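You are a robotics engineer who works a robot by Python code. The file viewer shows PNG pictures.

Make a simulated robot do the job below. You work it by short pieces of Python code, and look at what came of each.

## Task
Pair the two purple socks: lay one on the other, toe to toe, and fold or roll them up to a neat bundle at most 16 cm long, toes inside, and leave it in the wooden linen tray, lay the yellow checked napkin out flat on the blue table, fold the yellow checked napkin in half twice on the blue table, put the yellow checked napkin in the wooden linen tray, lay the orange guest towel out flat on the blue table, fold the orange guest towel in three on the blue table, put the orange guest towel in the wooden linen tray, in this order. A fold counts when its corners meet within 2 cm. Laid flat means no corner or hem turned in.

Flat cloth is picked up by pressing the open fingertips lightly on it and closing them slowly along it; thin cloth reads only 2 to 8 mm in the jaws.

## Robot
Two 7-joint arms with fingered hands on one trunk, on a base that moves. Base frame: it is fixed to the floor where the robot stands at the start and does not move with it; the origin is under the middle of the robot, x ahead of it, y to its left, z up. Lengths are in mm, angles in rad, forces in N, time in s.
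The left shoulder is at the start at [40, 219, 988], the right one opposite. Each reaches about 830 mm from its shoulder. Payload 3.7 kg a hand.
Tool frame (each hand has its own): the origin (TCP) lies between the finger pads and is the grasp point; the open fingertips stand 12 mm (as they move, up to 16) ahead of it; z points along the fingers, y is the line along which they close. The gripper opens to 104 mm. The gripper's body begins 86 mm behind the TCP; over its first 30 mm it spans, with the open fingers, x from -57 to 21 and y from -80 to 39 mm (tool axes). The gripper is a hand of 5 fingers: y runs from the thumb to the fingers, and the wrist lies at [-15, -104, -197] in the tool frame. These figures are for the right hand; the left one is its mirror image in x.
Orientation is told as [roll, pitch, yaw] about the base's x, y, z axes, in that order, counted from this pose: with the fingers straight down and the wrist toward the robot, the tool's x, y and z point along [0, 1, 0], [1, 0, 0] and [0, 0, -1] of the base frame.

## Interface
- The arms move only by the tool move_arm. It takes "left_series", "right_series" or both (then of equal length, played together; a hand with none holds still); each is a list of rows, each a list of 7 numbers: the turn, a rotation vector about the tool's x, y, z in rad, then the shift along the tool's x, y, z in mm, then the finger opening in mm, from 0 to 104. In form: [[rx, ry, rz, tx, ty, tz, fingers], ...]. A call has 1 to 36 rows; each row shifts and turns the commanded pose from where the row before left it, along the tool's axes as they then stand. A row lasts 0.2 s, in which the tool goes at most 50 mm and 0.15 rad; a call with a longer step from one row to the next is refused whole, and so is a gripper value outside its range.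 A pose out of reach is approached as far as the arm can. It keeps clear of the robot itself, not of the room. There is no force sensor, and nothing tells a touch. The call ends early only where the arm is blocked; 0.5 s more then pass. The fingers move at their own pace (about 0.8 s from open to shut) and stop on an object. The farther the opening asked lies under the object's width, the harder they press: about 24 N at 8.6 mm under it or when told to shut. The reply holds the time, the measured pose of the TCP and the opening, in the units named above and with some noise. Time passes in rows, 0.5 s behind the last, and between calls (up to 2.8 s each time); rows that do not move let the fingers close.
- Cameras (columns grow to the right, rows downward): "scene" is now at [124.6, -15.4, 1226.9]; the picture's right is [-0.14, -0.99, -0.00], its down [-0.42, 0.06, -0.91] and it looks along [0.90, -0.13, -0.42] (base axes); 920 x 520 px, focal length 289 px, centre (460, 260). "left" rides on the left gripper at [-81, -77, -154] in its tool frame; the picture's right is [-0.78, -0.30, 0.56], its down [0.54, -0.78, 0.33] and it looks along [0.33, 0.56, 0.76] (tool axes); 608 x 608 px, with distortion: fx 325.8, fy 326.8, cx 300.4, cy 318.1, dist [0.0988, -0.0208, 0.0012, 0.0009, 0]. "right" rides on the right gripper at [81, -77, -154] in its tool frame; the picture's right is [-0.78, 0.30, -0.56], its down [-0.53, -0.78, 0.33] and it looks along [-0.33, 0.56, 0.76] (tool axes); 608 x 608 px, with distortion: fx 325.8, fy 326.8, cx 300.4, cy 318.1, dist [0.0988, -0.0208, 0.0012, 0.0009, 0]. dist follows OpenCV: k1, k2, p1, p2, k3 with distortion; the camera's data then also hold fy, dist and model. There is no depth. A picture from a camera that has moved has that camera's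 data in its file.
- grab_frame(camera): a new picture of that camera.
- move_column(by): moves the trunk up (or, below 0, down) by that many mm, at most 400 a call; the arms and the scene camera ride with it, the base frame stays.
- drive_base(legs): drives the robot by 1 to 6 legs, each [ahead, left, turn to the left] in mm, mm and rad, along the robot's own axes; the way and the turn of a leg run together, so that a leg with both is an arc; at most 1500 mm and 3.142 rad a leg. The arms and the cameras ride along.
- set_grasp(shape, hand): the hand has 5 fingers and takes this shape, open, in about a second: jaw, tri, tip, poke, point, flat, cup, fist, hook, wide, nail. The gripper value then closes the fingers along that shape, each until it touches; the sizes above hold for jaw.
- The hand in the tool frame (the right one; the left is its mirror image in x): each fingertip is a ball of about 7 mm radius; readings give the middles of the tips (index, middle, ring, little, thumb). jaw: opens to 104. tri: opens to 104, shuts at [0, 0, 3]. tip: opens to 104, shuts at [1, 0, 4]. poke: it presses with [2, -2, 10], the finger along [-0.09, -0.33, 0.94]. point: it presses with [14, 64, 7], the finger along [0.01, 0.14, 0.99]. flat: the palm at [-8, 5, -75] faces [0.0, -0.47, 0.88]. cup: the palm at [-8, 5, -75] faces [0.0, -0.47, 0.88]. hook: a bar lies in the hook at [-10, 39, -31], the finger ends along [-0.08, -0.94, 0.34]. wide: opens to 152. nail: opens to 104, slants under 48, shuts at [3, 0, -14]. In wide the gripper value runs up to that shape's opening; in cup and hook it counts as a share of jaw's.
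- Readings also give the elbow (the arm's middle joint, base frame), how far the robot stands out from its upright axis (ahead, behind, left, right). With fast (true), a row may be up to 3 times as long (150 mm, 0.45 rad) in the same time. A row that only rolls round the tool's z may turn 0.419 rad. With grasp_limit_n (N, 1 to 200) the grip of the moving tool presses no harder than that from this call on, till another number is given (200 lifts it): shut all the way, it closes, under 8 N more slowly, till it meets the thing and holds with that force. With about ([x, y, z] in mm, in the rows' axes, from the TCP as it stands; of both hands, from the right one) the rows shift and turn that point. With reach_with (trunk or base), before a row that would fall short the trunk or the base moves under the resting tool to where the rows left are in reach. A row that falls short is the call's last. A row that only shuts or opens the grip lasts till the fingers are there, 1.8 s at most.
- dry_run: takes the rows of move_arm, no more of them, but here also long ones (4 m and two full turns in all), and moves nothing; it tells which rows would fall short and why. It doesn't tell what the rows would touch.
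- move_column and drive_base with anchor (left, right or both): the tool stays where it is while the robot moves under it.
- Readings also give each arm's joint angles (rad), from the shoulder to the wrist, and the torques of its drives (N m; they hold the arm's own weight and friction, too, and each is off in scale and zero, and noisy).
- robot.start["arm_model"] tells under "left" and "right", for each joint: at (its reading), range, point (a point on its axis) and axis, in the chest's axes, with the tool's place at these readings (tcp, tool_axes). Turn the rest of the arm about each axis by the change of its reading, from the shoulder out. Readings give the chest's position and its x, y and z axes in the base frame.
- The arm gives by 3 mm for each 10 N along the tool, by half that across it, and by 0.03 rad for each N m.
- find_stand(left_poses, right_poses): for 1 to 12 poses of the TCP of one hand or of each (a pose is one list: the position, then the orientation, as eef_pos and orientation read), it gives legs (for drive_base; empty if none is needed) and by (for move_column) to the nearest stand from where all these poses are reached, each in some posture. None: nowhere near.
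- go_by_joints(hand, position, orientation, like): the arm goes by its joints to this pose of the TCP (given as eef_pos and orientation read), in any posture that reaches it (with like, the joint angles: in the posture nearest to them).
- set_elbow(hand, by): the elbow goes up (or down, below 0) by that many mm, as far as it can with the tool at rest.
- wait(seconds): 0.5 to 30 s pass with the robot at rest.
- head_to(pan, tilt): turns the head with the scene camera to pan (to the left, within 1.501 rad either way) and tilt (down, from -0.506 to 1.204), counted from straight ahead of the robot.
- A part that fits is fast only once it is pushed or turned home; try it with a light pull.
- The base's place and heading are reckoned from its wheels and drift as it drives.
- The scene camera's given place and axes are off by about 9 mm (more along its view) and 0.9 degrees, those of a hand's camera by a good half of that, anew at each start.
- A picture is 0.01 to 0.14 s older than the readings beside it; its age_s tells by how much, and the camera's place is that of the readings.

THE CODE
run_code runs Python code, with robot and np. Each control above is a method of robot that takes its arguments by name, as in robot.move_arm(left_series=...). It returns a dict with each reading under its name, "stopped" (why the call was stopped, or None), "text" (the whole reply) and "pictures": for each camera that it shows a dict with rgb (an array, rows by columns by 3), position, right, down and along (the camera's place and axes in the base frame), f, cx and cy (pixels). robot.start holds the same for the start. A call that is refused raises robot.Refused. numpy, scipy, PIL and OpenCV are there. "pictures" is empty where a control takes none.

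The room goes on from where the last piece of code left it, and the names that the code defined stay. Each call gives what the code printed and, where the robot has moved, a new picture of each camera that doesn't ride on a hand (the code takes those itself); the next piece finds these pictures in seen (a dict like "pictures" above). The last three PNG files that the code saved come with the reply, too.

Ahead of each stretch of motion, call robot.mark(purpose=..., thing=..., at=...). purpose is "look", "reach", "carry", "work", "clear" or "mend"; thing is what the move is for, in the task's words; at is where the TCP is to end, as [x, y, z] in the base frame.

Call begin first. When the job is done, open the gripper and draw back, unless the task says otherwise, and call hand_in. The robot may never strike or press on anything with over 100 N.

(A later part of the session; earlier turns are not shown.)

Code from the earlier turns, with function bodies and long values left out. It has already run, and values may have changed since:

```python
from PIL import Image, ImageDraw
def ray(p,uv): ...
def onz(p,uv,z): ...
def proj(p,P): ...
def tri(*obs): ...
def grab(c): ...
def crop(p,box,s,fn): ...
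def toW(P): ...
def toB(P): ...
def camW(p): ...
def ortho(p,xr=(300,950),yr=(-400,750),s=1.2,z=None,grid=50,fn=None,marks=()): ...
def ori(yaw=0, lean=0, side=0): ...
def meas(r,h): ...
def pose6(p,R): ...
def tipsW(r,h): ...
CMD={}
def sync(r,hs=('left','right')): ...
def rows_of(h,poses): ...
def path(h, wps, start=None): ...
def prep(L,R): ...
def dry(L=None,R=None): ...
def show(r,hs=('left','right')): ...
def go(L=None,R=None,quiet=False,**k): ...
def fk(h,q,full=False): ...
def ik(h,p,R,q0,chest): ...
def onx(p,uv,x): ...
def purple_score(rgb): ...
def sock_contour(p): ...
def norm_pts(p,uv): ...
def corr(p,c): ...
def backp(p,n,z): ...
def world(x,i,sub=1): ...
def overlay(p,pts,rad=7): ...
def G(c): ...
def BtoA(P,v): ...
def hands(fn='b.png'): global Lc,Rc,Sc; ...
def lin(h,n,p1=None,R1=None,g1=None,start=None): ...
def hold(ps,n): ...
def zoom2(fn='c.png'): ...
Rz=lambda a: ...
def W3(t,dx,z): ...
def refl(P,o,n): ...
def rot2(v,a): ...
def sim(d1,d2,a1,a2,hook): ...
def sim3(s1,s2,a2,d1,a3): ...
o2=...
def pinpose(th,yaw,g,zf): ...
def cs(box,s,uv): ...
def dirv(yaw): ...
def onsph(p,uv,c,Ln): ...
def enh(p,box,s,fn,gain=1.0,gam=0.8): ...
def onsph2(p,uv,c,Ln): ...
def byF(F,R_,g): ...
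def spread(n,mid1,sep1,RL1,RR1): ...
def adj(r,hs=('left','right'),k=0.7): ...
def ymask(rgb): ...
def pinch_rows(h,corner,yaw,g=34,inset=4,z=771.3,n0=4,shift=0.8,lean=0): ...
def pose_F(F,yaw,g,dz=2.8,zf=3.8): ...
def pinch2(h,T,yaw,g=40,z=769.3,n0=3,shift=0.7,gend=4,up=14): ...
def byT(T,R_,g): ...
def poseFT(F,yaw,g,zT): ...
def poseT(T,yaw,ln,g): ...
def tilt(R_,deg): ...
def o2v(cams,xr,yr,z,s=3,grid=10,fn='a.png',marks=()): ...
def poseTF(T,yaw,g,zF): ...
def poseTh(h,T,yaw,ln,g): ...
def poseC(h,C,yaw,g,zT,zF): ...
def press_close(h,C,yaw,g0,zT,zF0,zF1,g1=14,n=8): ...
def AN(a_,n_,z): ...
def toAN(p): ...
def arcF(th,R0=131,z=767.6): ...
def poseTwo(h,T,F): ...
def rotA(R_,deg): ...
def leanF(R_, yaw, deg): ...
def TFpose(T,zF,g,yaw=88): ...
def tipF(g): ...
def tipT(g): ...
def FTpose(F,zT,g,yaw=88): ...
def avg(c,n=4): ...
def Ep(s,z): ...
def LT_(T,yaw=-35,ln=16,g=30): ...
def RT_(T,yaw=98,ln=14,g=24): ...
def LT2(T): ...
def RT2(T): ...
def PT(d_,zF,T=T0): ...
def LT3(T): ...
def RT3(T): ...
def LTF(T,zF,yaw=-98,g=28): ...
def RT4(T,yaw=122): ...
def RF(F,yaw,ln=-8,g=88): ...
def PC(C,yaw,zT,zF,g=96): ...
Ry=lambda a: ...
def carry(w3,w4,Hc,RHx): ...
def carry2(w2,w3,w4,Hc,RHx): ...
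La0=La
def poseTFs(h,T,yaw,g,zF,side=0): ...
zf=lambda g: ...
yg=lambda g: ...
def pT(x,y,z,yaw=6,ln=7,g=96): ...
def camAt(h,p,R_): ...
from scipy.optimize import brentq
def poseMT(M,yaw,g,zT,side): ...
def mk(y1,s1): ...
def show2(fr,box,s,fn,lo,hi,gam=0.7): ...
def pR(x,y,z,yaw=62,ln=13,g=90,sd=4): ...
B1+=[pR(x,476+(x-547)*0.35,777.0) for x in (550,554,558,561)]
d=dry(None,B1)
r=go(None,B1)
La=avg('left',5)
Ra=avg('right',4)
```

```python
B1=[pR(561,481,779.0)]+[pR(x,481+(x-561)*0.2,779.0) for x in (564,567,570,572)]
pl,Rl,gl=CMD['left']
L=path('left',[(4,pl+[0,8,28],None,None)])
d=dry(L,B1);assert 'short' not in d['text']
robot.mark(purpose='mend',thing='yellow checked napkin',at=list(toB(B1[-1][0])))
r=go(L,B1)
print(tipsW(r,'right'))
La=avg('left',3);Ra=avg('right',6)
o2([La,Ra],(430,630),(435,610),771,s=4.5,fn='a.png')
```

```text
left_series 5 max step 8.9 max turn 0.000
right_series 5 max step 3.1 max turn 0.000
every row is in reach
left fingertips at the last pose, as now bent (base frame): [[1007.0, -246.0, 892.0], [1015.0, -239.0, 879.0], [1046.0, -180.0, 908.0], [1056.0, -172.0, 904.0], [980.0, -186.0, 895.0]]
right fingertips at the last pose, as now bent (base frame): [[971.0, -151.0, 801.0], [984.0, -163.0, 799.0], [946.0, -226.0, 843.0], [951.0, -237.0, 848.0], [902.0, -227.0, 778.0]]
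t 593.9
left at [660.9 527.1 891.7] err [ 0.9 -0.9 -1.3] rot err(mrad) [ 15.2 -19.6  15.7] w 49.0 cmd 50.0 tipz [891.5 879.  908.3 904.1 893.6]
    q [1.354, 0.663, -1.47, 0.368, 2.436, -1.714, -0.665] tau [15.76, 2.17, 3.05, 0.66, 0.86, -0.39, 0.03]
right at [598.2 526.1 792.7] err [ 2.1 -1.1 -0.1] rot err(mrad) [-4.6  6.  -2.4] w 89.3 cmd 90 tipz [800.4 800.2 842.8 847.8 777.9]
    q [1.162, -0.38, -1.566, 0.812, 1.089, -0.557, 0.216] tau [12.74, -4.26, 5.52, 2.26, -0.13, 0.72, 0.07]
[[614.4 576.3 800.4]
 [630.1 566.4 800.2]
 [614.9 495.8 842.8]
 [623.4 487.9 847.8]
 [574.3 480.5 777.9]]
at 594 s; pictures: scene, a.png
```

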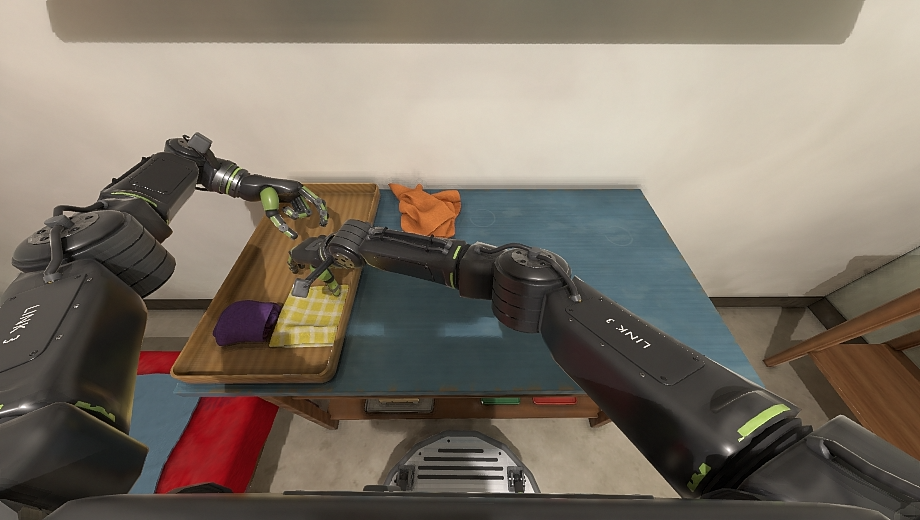

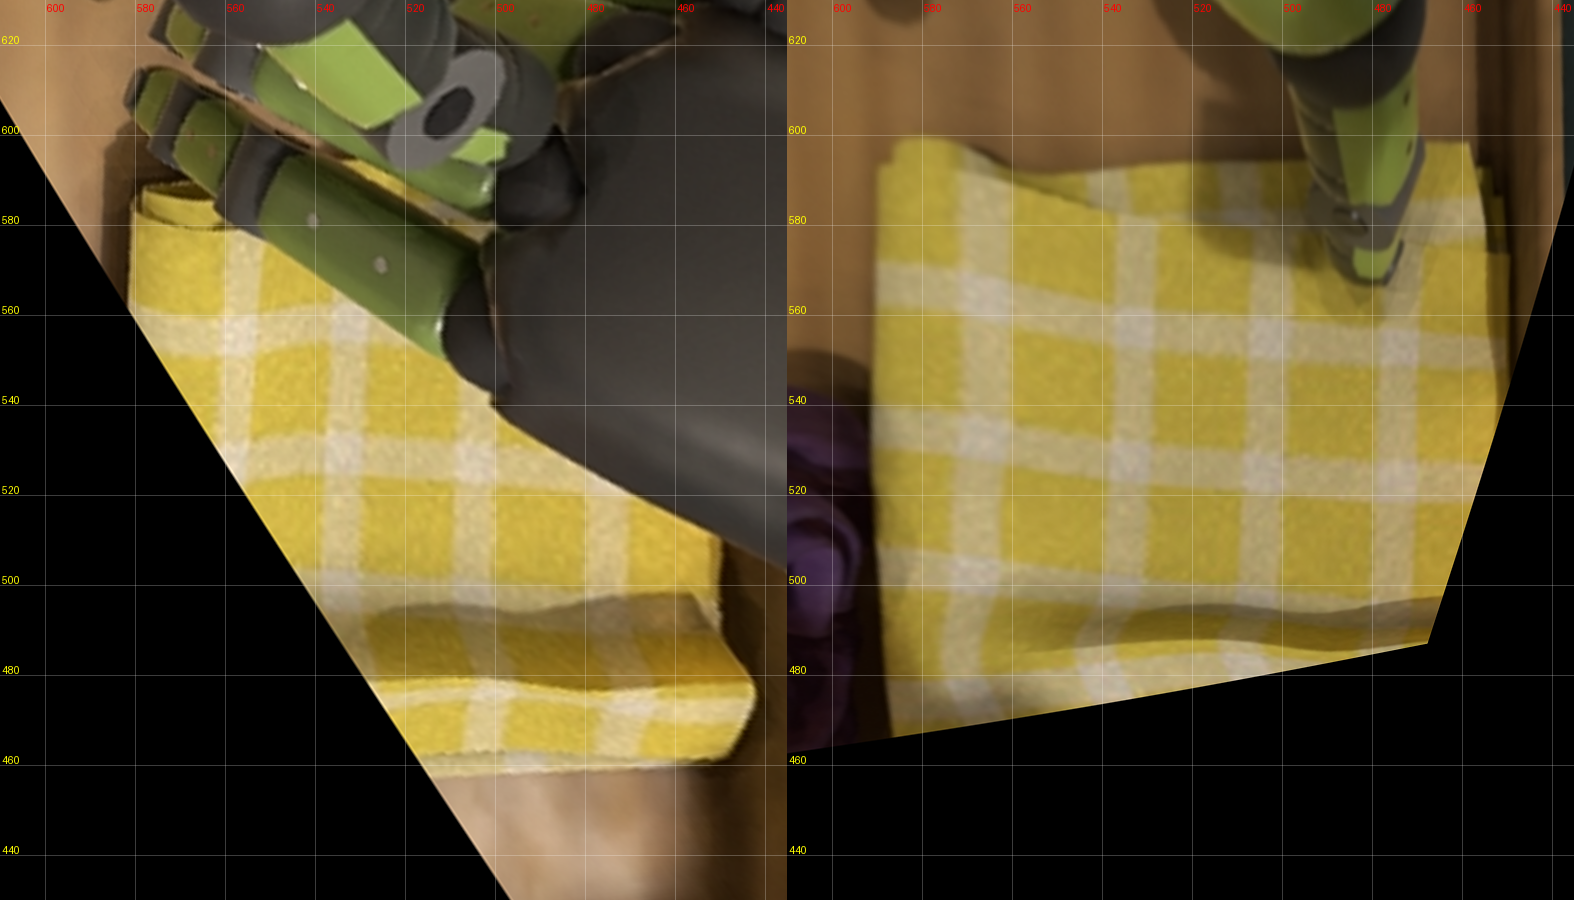

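```python
def poseTM(T,yaw,g,zM,side):
    m=tipF(g)+[-11.5,0,0.3];t=tipT(g)
    f=lambda ln:(ori(yaw,ln,side)@(m-t))[2]+T[2]-zM
    ln=brentq(f,-40,40);R_=ori(yaw,ln,side)
    return np.array(T,float)-R_@t,R_,g
T0=(469,490)
B1=path('right',[(2,)+tuple(pR(570,482,797)),(8,)+tuple(poseTM((474,490,808),14,74,800,17)),(4,)+tuple(poseTM(T0+(775.2,),13,74,775.2,17))])
B2=[poseTM(T0+(775.0,),13-(g-74)*0.1,g,775.0,17) for g in (74,78,82,86,90)]
B3=[poseTM(T0+(775.0,),13-(g-74)*0.1,g,775.0,17) for g in (94,98,102)]
print([np.round(p+R_@(tipF(g)+[-11.5,0,0.3]),1) for p,R_,g in [B2[0],B2[-1],B3[-1]]])
d=dry(None,B1+B2+B3);assert 'short' not in d['text']
robot.mark(purpose='mend',thing='yellow checked napkin',at=list(toB(B2[-1][0])))
r=go(None,B1+B2)
print(tipsW(r,'right'))
La=avg('left',3);Ra=avg('right',6)
o2([La,Ra],(430,630),(435,610),771,s=4.5,fn='a.png')
```

```text
[array([557.2, 499.5, 775. ]), array([573.1, 500.3, 775. ]), array([585.1, 500.2, 775. ])]
right_series 22 max step 14.1 max turn 0.110
every row is in reach
right fingertips at the last pose, as now bent (base frame): [[918.0, -194.0, 780.0], [915.0, -212.0, 775.0], [850.0, -234.0, 824.0], [846.0, -246.0, 828.0], [813.0, -187.0, 774.0]]
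t 598.1
right at [521.3 497.8 779.6] err [ 1.3 -1.3  0.2] rot err(mrad) [0.1 1.1 3. ] w 92.8 cmd 90 tipz [780.8 775.2 826.1 828.3 774.4]
    q [1.018, -0.354, -1.607, 1.253, 0.342, -1.229, 1.641] tau [9.44, -4.02, 5.66, 2.92, -0.72, 0.23, -0.06]
[[568.4 517.6 780.8]
 [576.  501.2 775.2]
 [520.3 456.2 826.1]
 [522.1 443.9 828.3]
 [468.1 487.  774.4]]
at 599 s; pictures: scene, a.png
```

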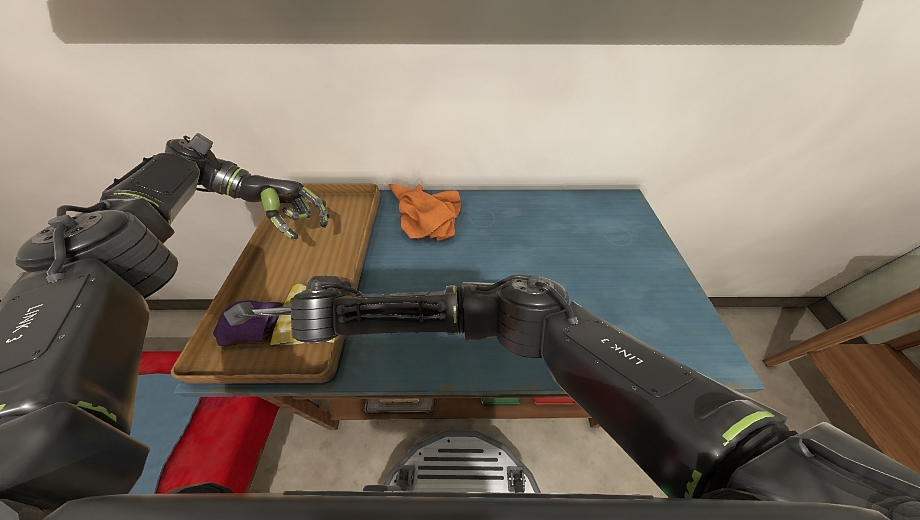

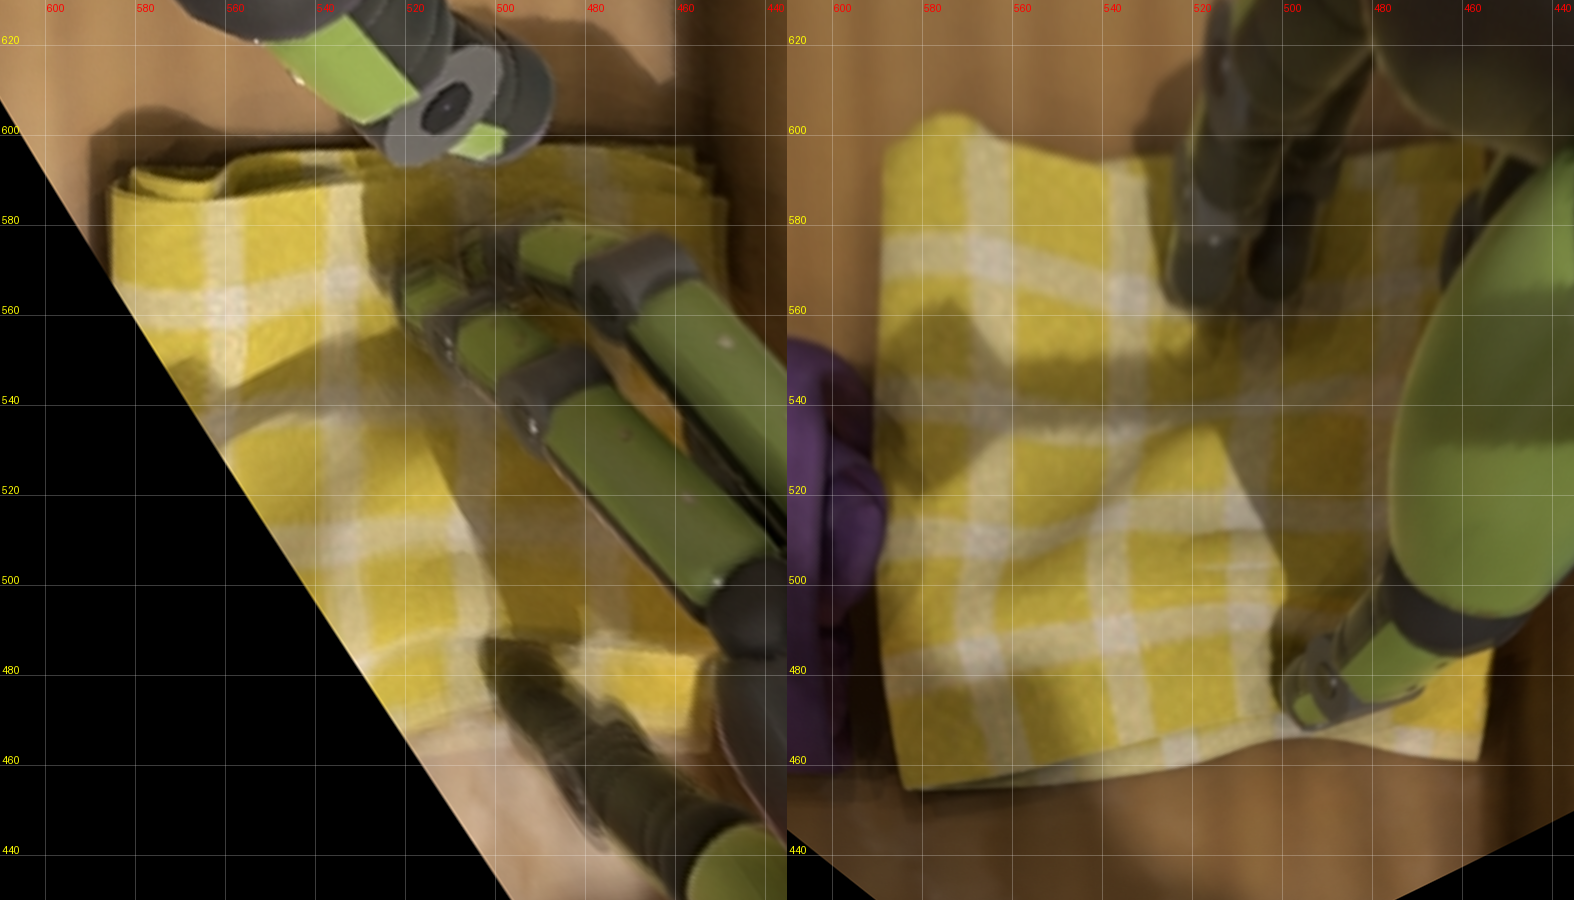

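```python
B3=[poseTM(T0+(775.0,),13-(g-74)*0.1,g,775.0,17) for g in (94,97)]
r=go(None,B3)
La=avg('left',5);Ra=avg('right',6)
o2([La,Ra],(430,630),(435,610),771,s=4.5,fn='c.png')
p0,R0,g0=CMD['right']
B1=path('right',[(2,p0+[0,1,20],None,None),(2,p0+[5,-25,62],None,None),(6,np.array([600,270,900.]),ori(40,10,5),80)])
robot.mark(purpose='clear',thing='yellow checked napkin',at=list(toB(B1[-1][0])))
r=go(None,B1)
La=avg('left',10);Ra=avg('right',4);Sa=avg('scene',6)
enh(La,(340,395,530,565),6,'b.png',1.15,0.9)
o2([La,Sa],(430,630),(435,610),771,s=4.5,fn='a.png')
```

```text
t 599.7
right at [524.3 499.  779.3] err [ 0.7 -0.3 -0. ] rot err(mrad) [-2.   1.2 -3.8] w 95.1 cmd 97 tipz [780.3 774.6 824.9 827.8 775.1]
    q [1.018, -0.361, -1.599, 1.234, 0.344, -1.234, 1.642] tau [9.72, -4.36, 5.93, 2.95, -0.6, 0.2, -0.03]
t 602.2
right at [601.2 268.7 900.7] err [ 1.2 -1.3  0.7] rot err(mrad) [-2.8 -1.7  2.3] w 80.9 cmd 80.0 tipz [906.1 903.9 952.1 957.2 890.2]
    q [1.363, 0.431, -1.501, 1.908, 0.805, -0.997, 0.951] tau [12.78, -0.81, 8.43, 0.68, -0.61, 0.43, 0.09]
at 602 s; pictures: scene, c.png, b.png, a.png
```

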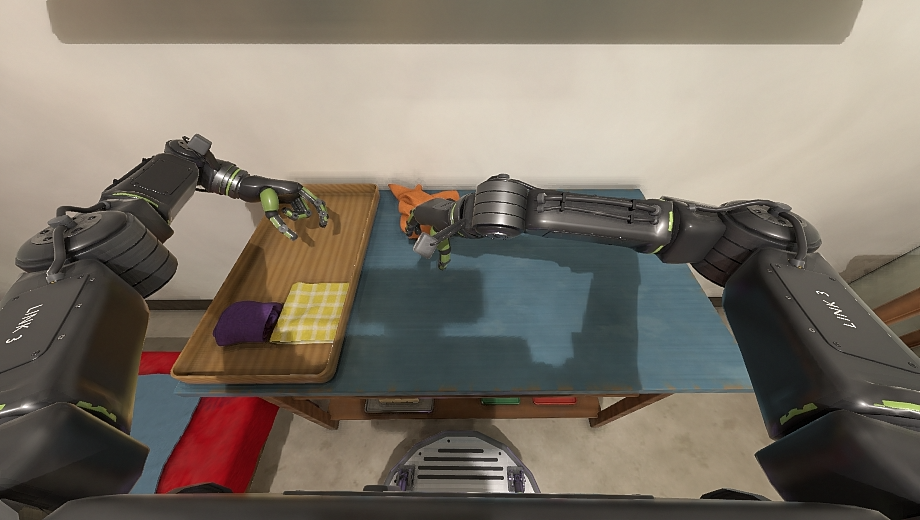

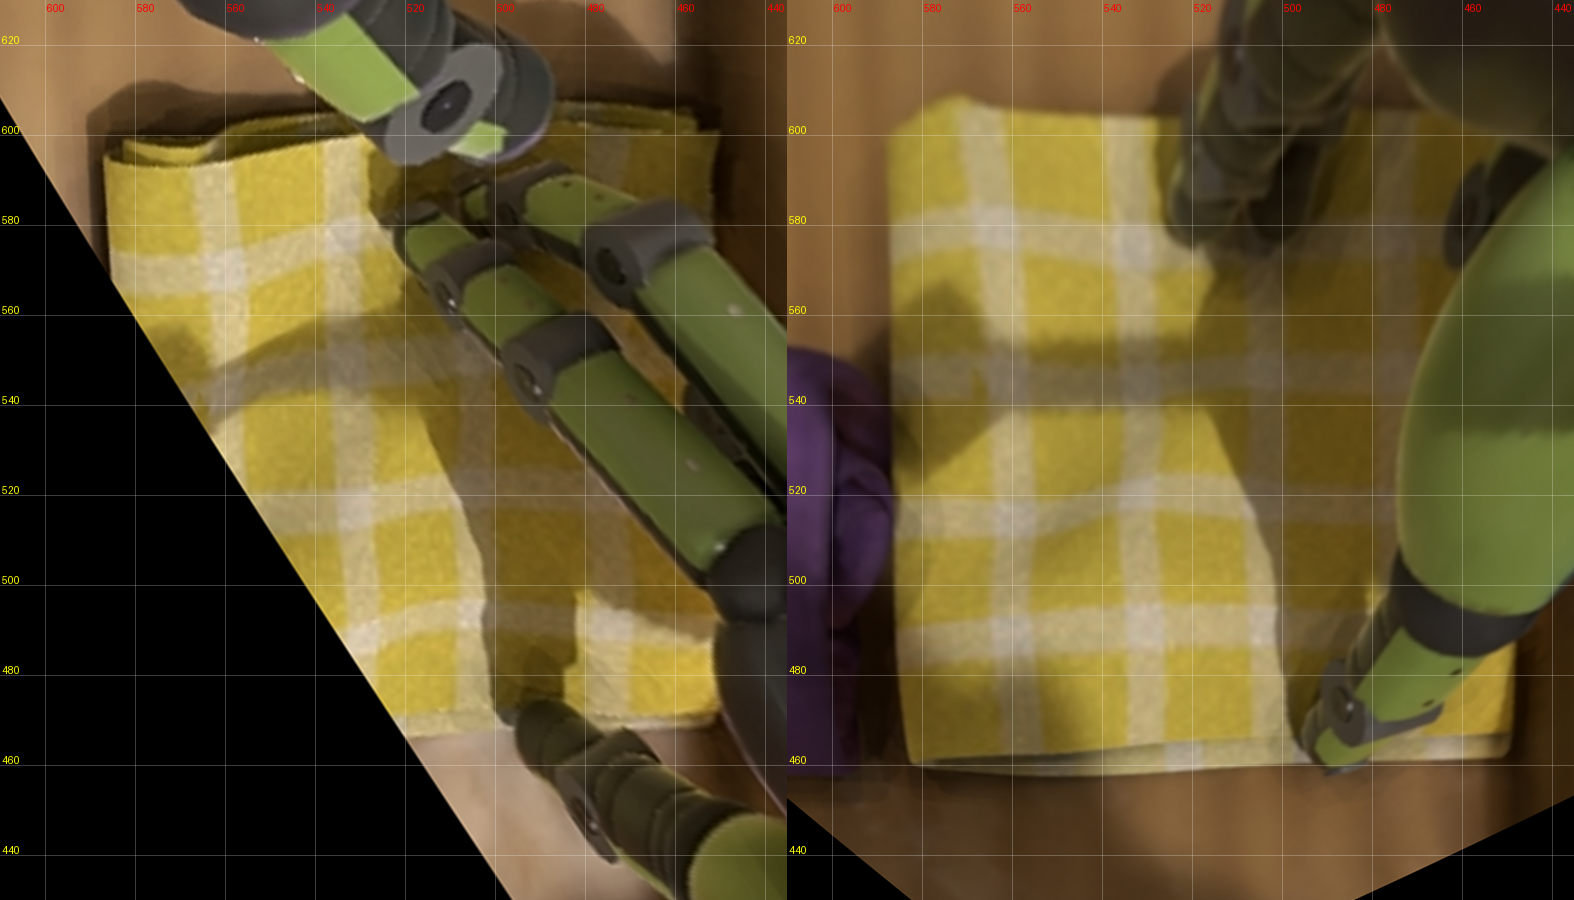

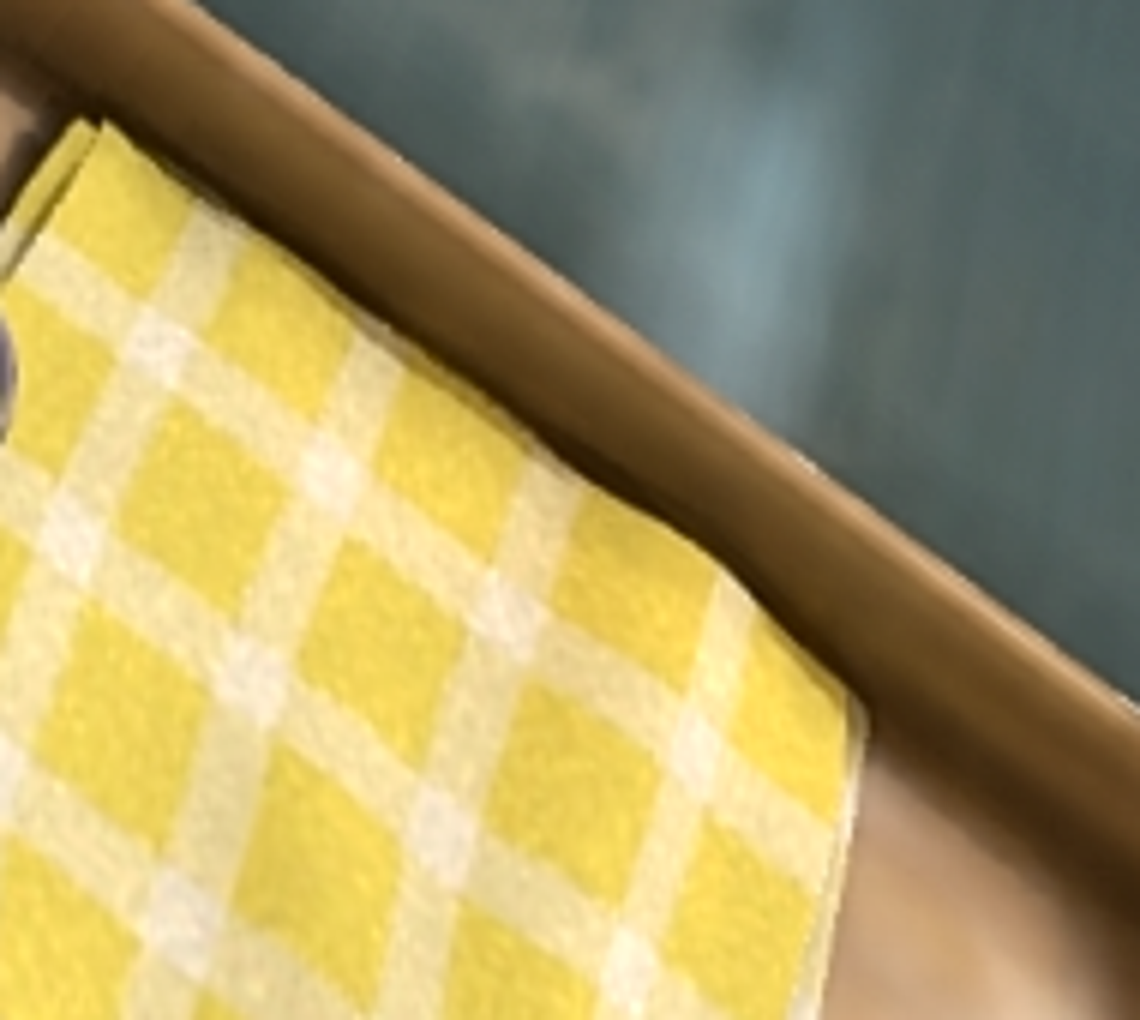

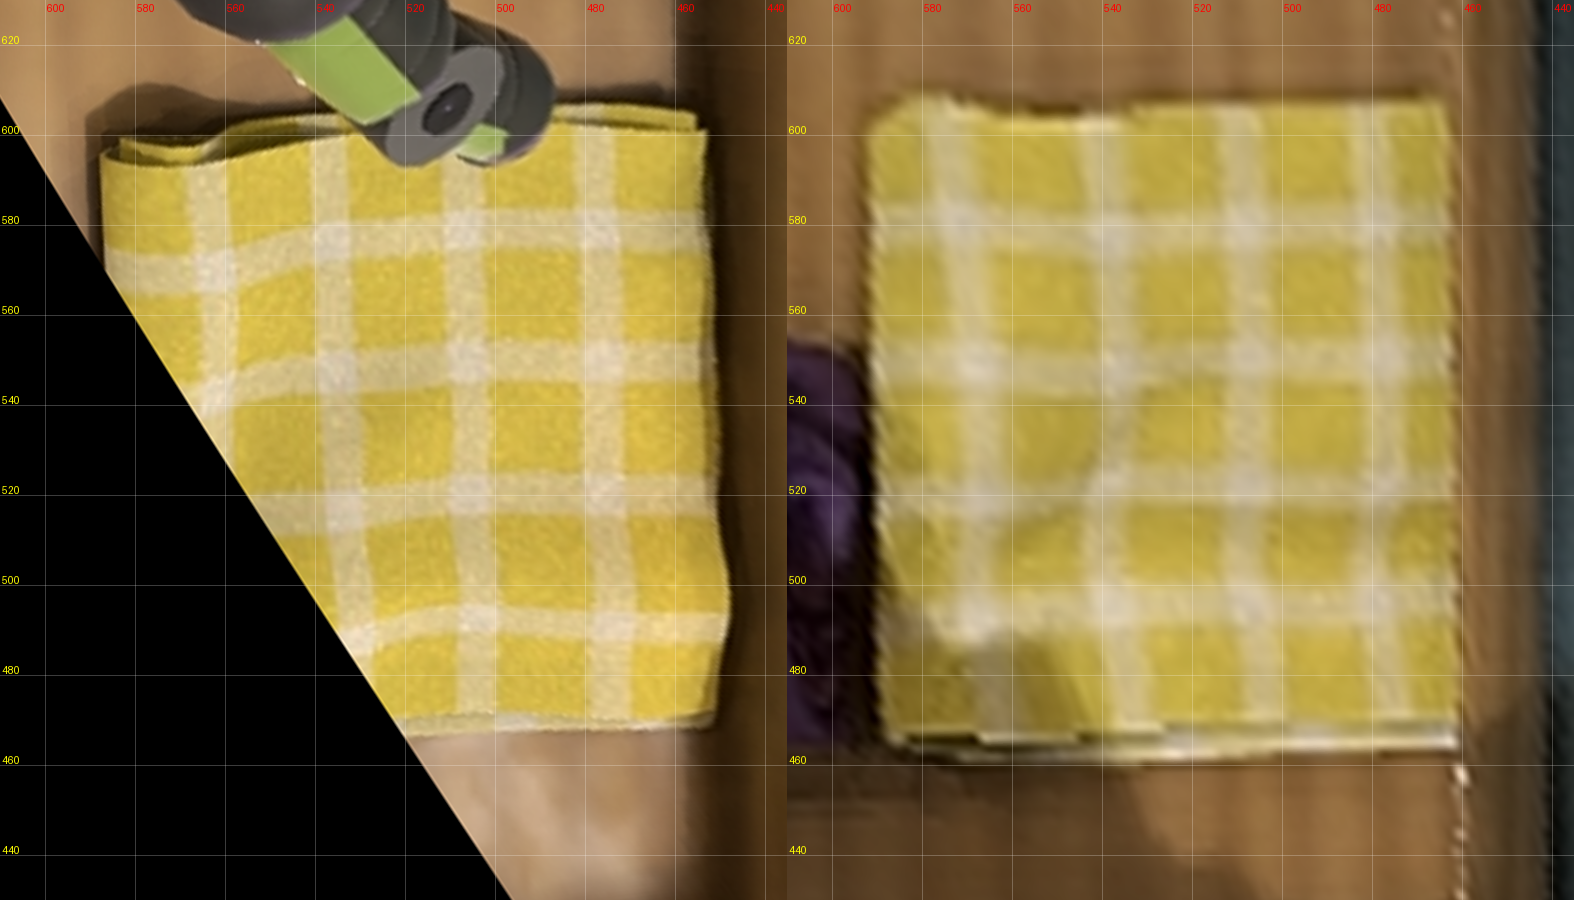

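```python
La=avg('left',8)
Image.fromarray(La['rgb']).save('b.png')
enh(La,(60,70,380,270),4,'a.png',1.0,0.9)
enh(La0,(0,0,360,190),4,'c.png',1.0,0.9)
```

```text
at 602 s; pictures: b.png, a.png, c.png
```

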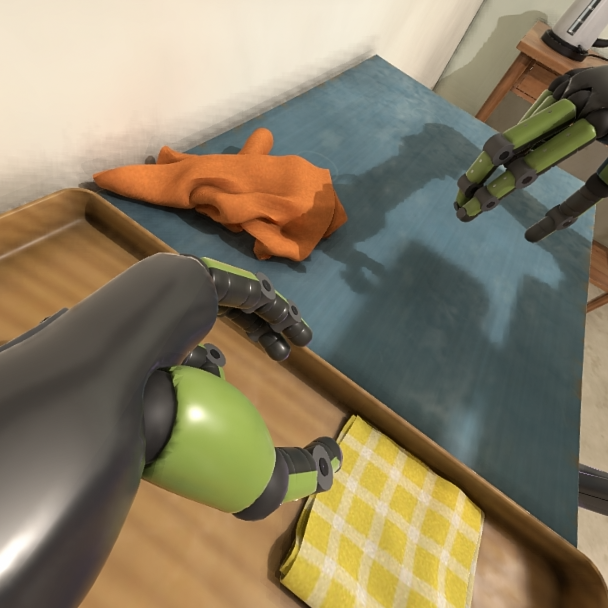

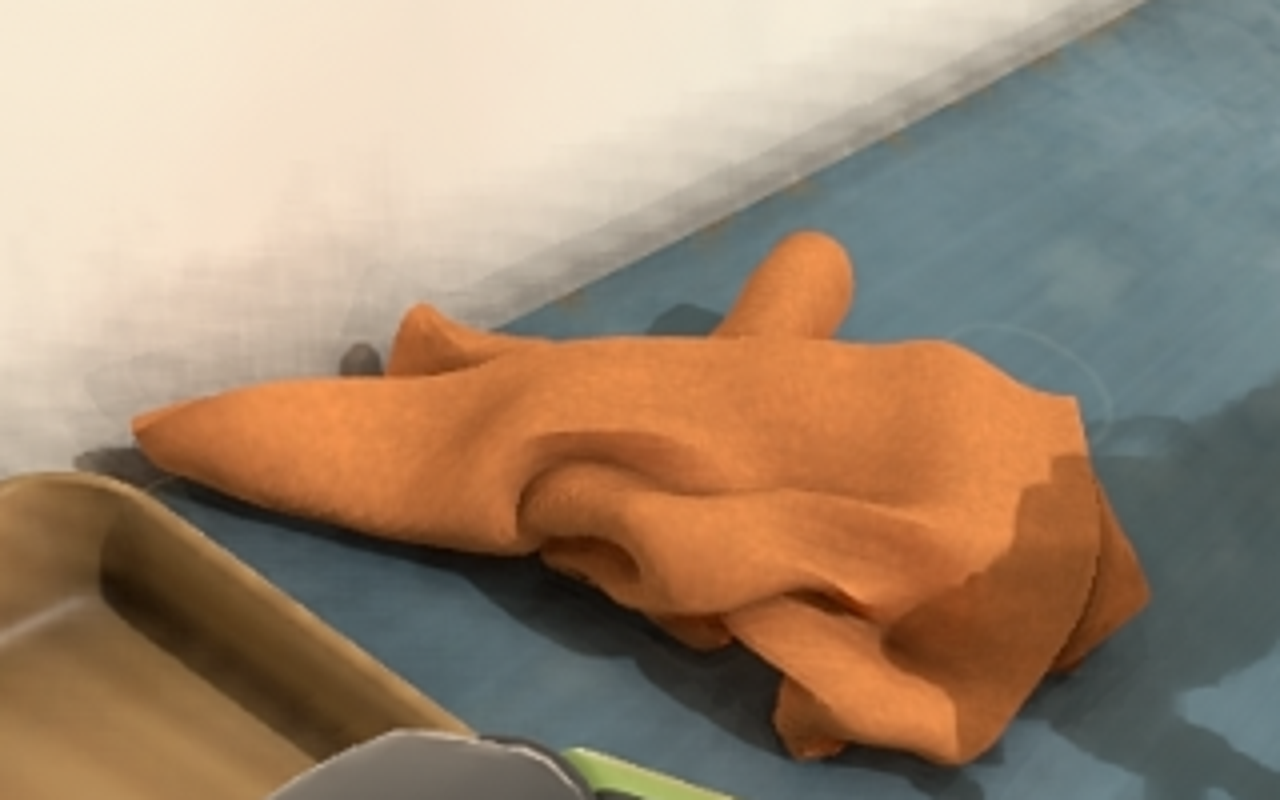

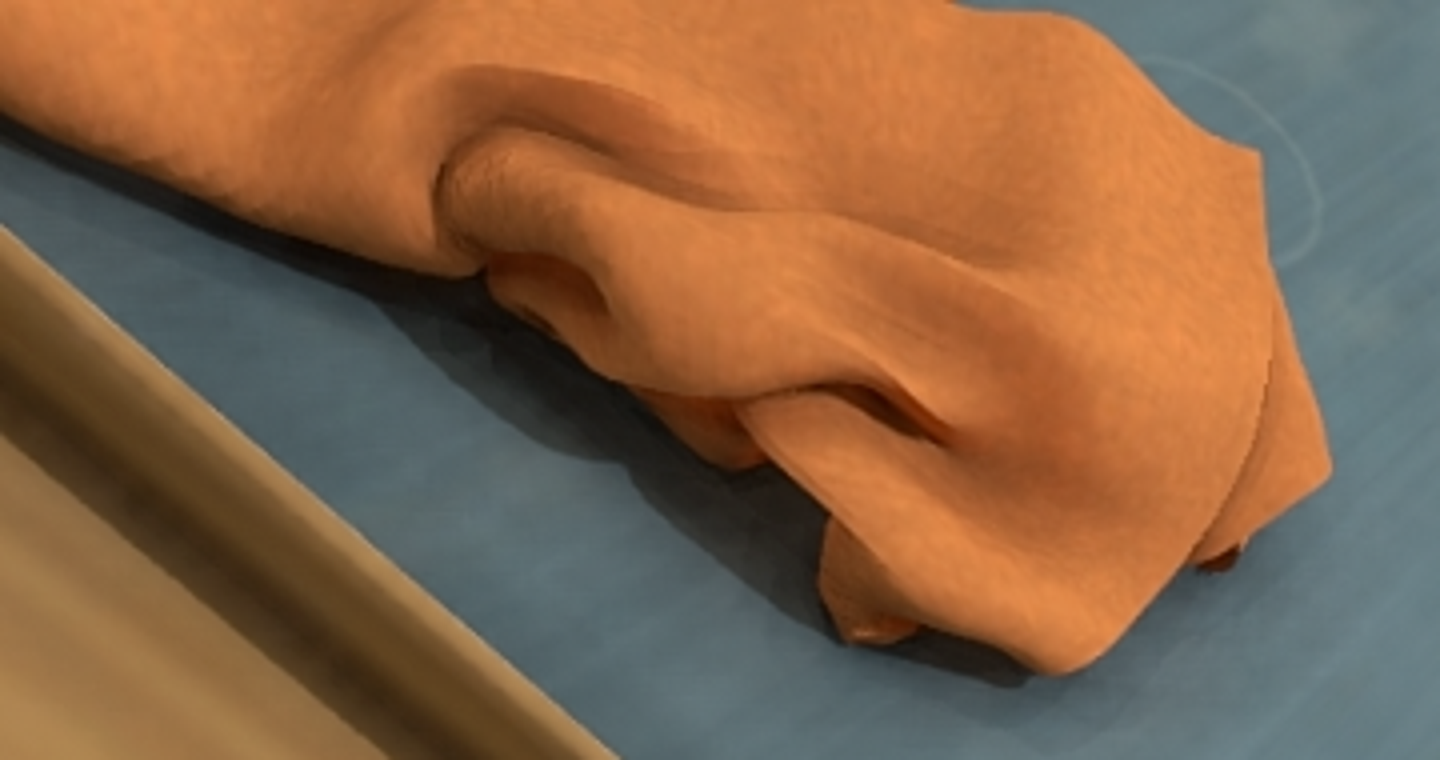

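```python
Ra=avg('right',6);Sa=avg('scene',6)
enh(Ra,(240,230,480,520),4,'a.png',1.4,0.85)
enh(Sa,(375,170,485,275),9,'c.png',1.1,0.9)
print(tri((La,cs((60,70),4,(1076,397))),(La0,cs((0,0),4,(1260,152)))))
print(tri((La,cs((60,70),4,(1150,597))),(La0,cs((0,0),4,(1332,470)))))
print(tri((La,cs((60,70),4,(962,765))),(La0,cs((0,0),4,(1062,675)))))
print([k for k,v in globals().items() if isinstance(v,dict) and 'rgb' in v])
```

```text
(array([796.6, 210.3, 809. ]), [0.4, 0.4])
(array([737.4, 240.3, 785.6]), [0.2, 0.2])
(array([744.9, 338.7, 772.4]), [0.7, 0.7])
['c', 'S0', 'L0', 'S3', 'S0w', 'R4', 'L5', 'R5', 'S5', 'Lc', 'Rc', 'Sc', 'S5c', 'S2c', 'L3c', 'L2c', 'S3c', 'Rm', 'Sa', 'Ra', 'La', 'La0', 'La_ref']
at 602 s; pictures: a.png, c.png
```

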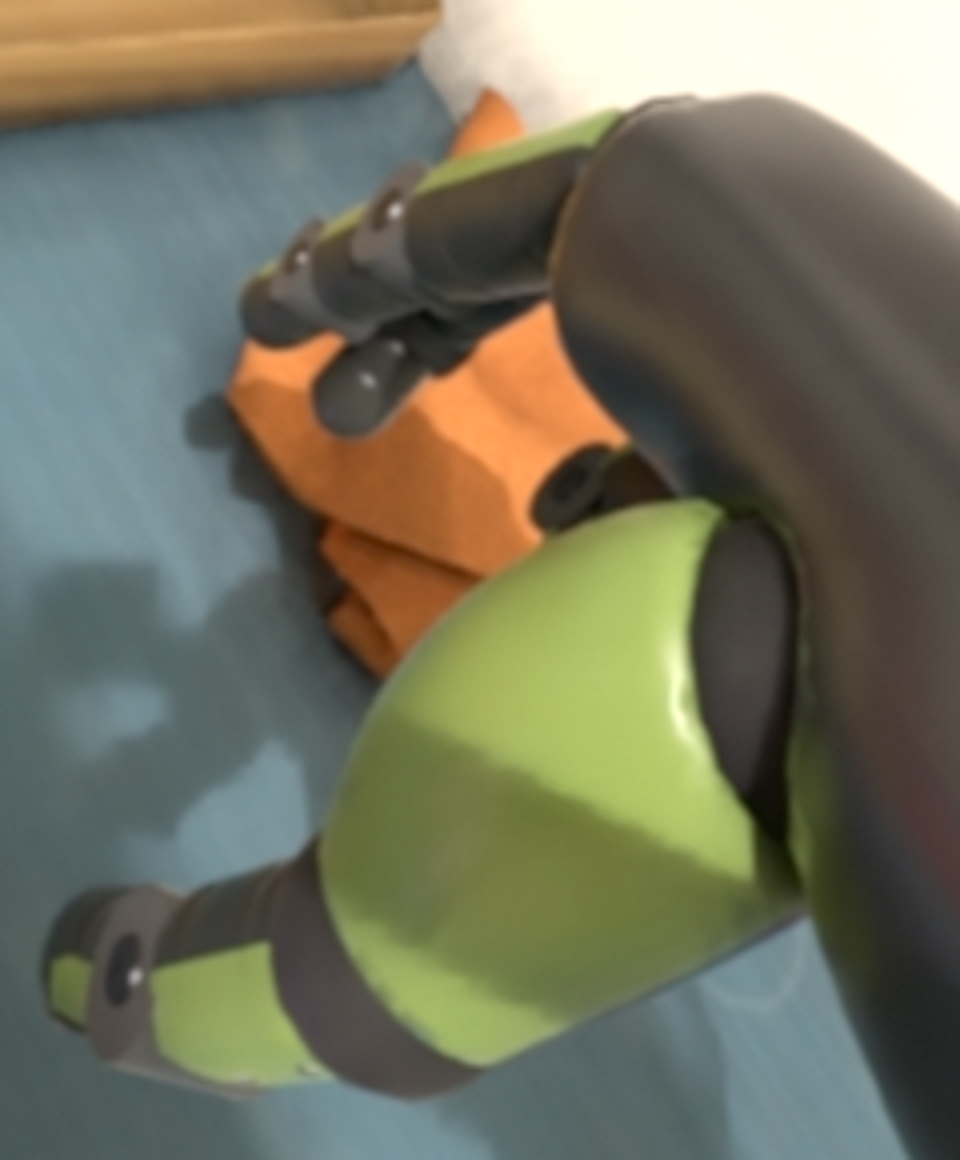

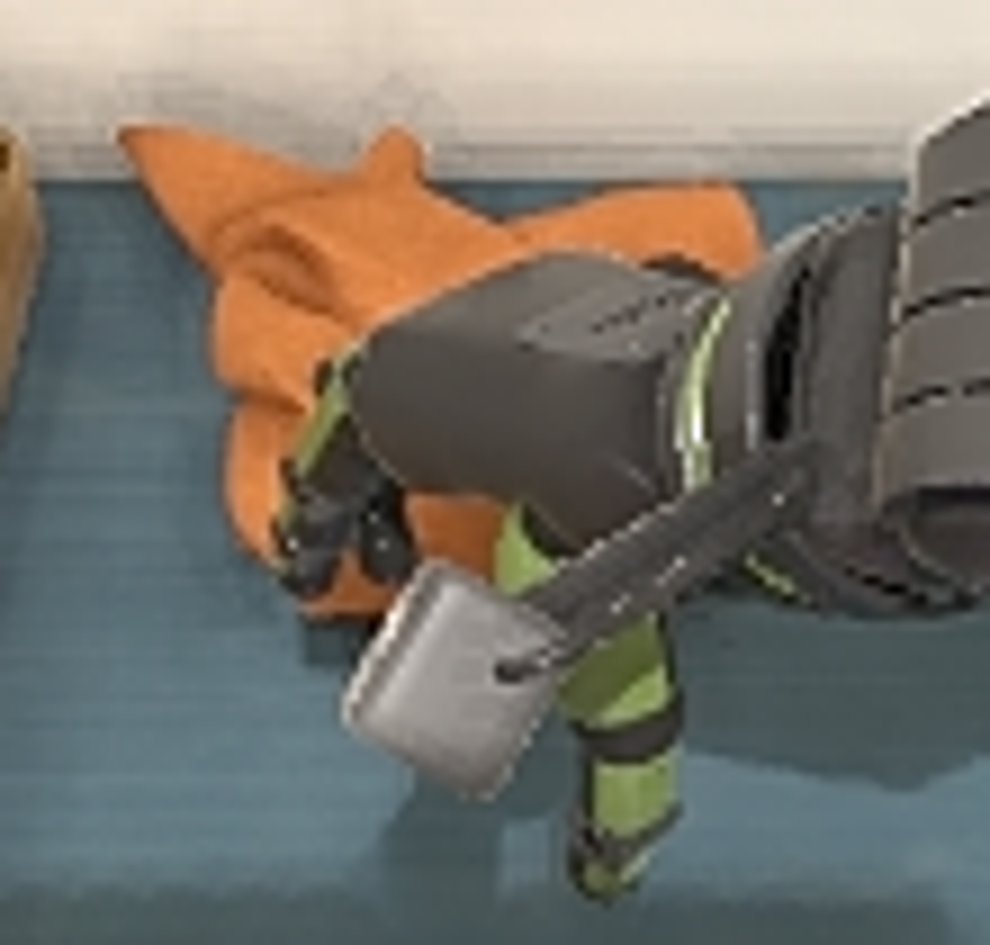

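```python
tiles=[]
for k in ['S0','S3','S0w','R4','R5','S5','S5c','S2c','S3c','Rm','L5','L3c','L2c','Rc']:
    c_=globals()[k]
    try:
        uv=proj(c_,[(800,260,790)])[0];dist=np.linalg.norm(c_['position']-[800,260,790]);h=int(c_['f']*170/dist)
        H,W_=c_['rgb'].shape[:2]
        print(k,c_['position'].round(),uv.round(),h)
        if 0<uv[0]<W_ and 0<uv[1]<H:
            im=Image.fromarray(c_['rgb']).crop((int(uv[0]-h),int(uv[1]-h),int(uv[0]+h),int(uv[1]+h))).resize((400,400),Image.BICUBIC)
            tiles.append((k,np.array(im)))
    except Exception as e: print(k,e)
print([k for k,_ in tiles])
T_=[t for _,t in tiles];T_+=[np.zeros_like(T_[0])]*(-len(T_)%4)
Image.fromarray(np.vstack([np.hstack(T_[i:i+4]) for i in range(0,len(T_),4)])).save('a.png')
```

```text
S0 [ 125.  -15. 1227.] [319. 310.] 57
S3 [ 239.    1. 1281.] [359. 207.] 62
S0w [-231.  427. 1227.] [557. 255.] 43
R4 [ 458. -240. 1087.] [  26. -129.] 82
R5 [ 607. -285. 1008.] [194. -86.] 89
S5 [ 240.   -1. 1281.] [359. 207.] 62
S5c [ 237.    6. 1285.] [362. 207.] 62
S2c [ 110.    7. 1292.] [374. 209.] 55
S3c [ 236.    7. 1284.] [362. 207.] 62
Rm [ 366.   51. 1006.] [283. 240.] 104
L5 [676.  51. 992.] [-10000. -10000.] 175
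L3c [ 517.   36. 1287.] [311. 351.] 90
L2c [ 386.   33. 1288.] [291. 300.] 80
Rc [ 484.  260. 1044.] [369. 369.] 136
['S0', 'S3', 'S0w', 'S5', 'S5c', 'S2c', 'S3c', 'Rm', 'L3c', 'L2c', 'Rc']
at 602 s; pictures: a.png
```

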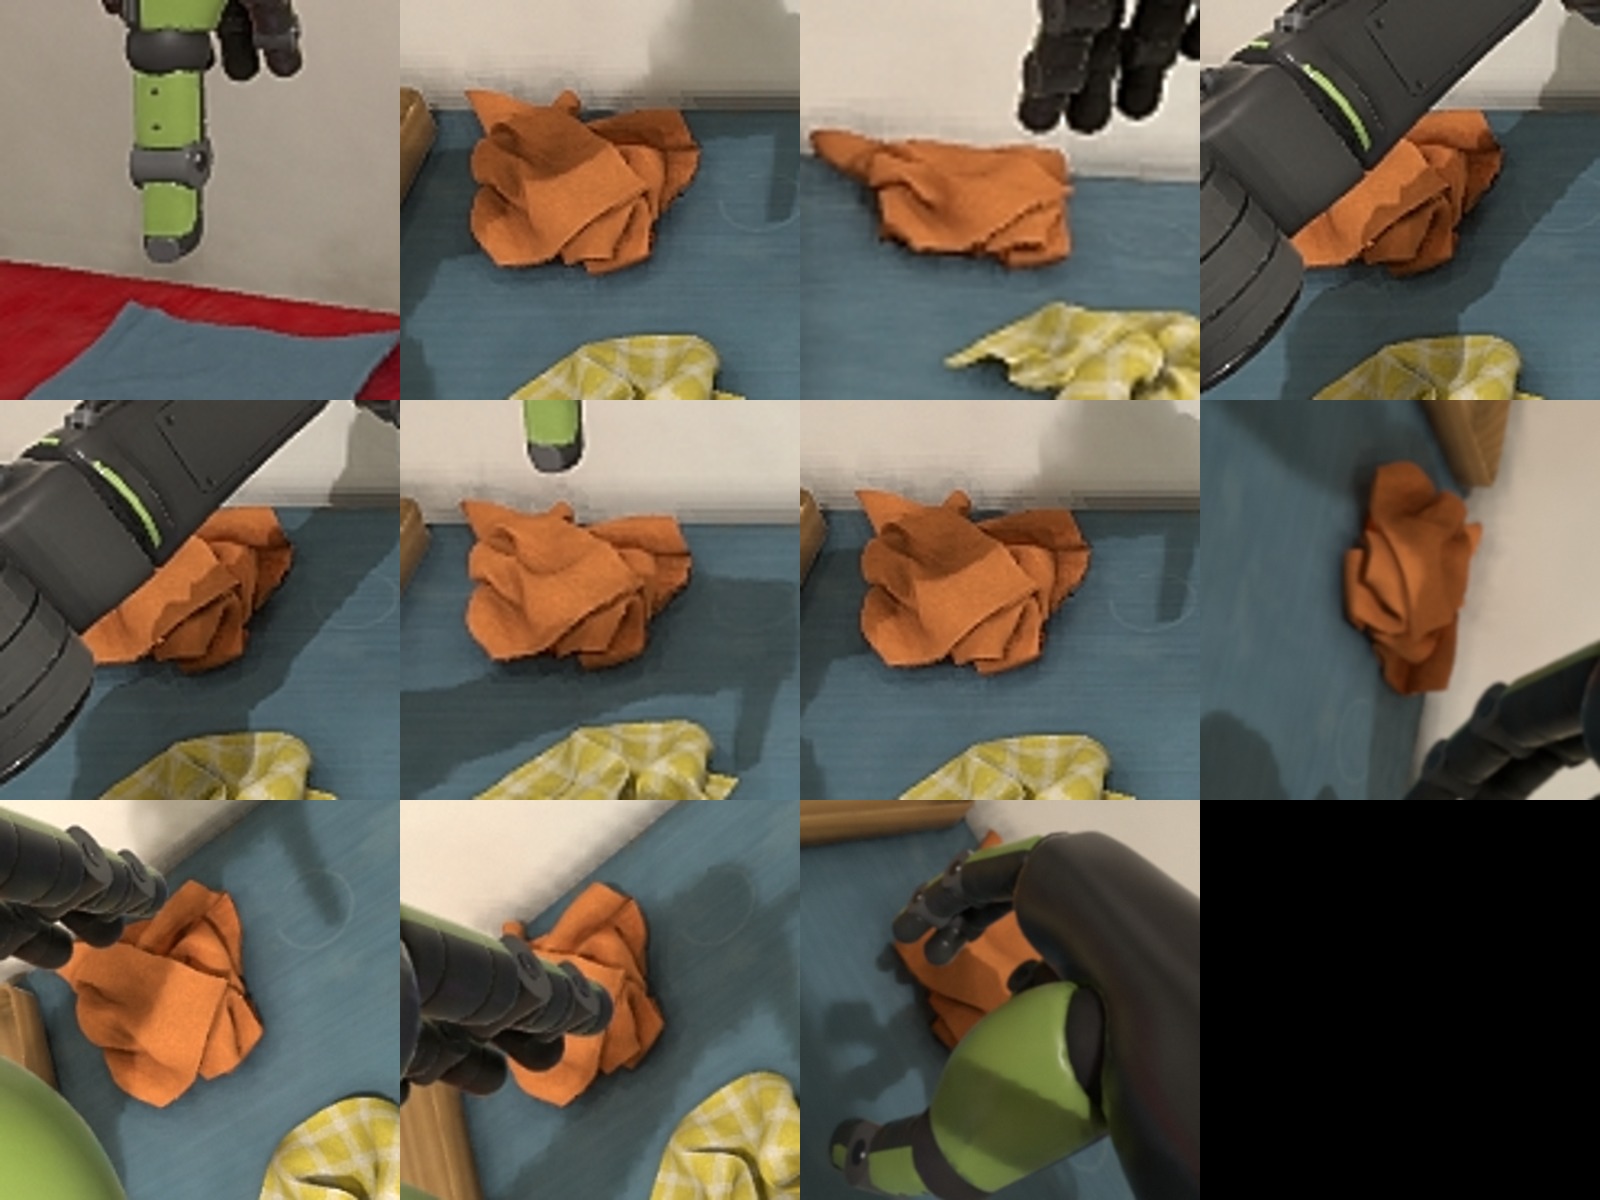

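```python
Kc=np.array([797,210,809.])
Rg=ori(52,46)
pre=Kc+np.array([-42,-54,22.])
Rp=path('right',[(5,np.array([690,170,872.]),ori(47,30),60),(5,pre,Rg,44)])
d=dry(None,Rp+path('right',[(4,Kc+[4,18,0],None,None)],start=Rp[-1]));assert 'short' not in d['text']
robot.mark(purpose='reach',thing='orange guest towel',at=list(toB(Kc+[4,18,0])))
r=go(None,Rp)
La=avg('left',4);Ra=avg('right',5);Sa=avg('scene',5)
enh(Ra,(180,220,440,480),4,'a.png',1.3,0.9)
enh(Sa,(375,170,505,275),8,'c.png',1.1,0.9)
enh(La,(220,110,460,270),5,'b.png',1.0,0.9)
print(proj(Ra,Kc),proj(Sa,Kc),proj(La,Kc))
```

```text
right_series 14 max step 33.9 max turn 0.074
every row is in reach
right fingertips at the last pose, as now bent (base frame): [[1065.0, -514.0, 843.0], [1070.0, -531.0, 839.0], [1012.0, -588.0, 843.0], [1013.0, -600.0, 846.0], [1011.0, -558.0, 775.0]]
t 605.2
right at [755.9 155.4 831.7] err [ 0.9 -0.6  0.7] rot err(mrad) [-6.3  3.1  1. ] w 44.8 cmd 44.0 tipz [850.  850.1 865.6 869.5 808.5]
    q [1.121, 0.62, -1.593, 1.274, 0.614, 0.309, 0.621] tau [12.92, 1.17, 7.53, 1.32, 0.21, 0.72, -0.04]
[[265.4 361.3]] [[459.8 214.6]] [[328.8 169.3]]
at 605 s; pictures: scene, a.png, c.png, b.png
```

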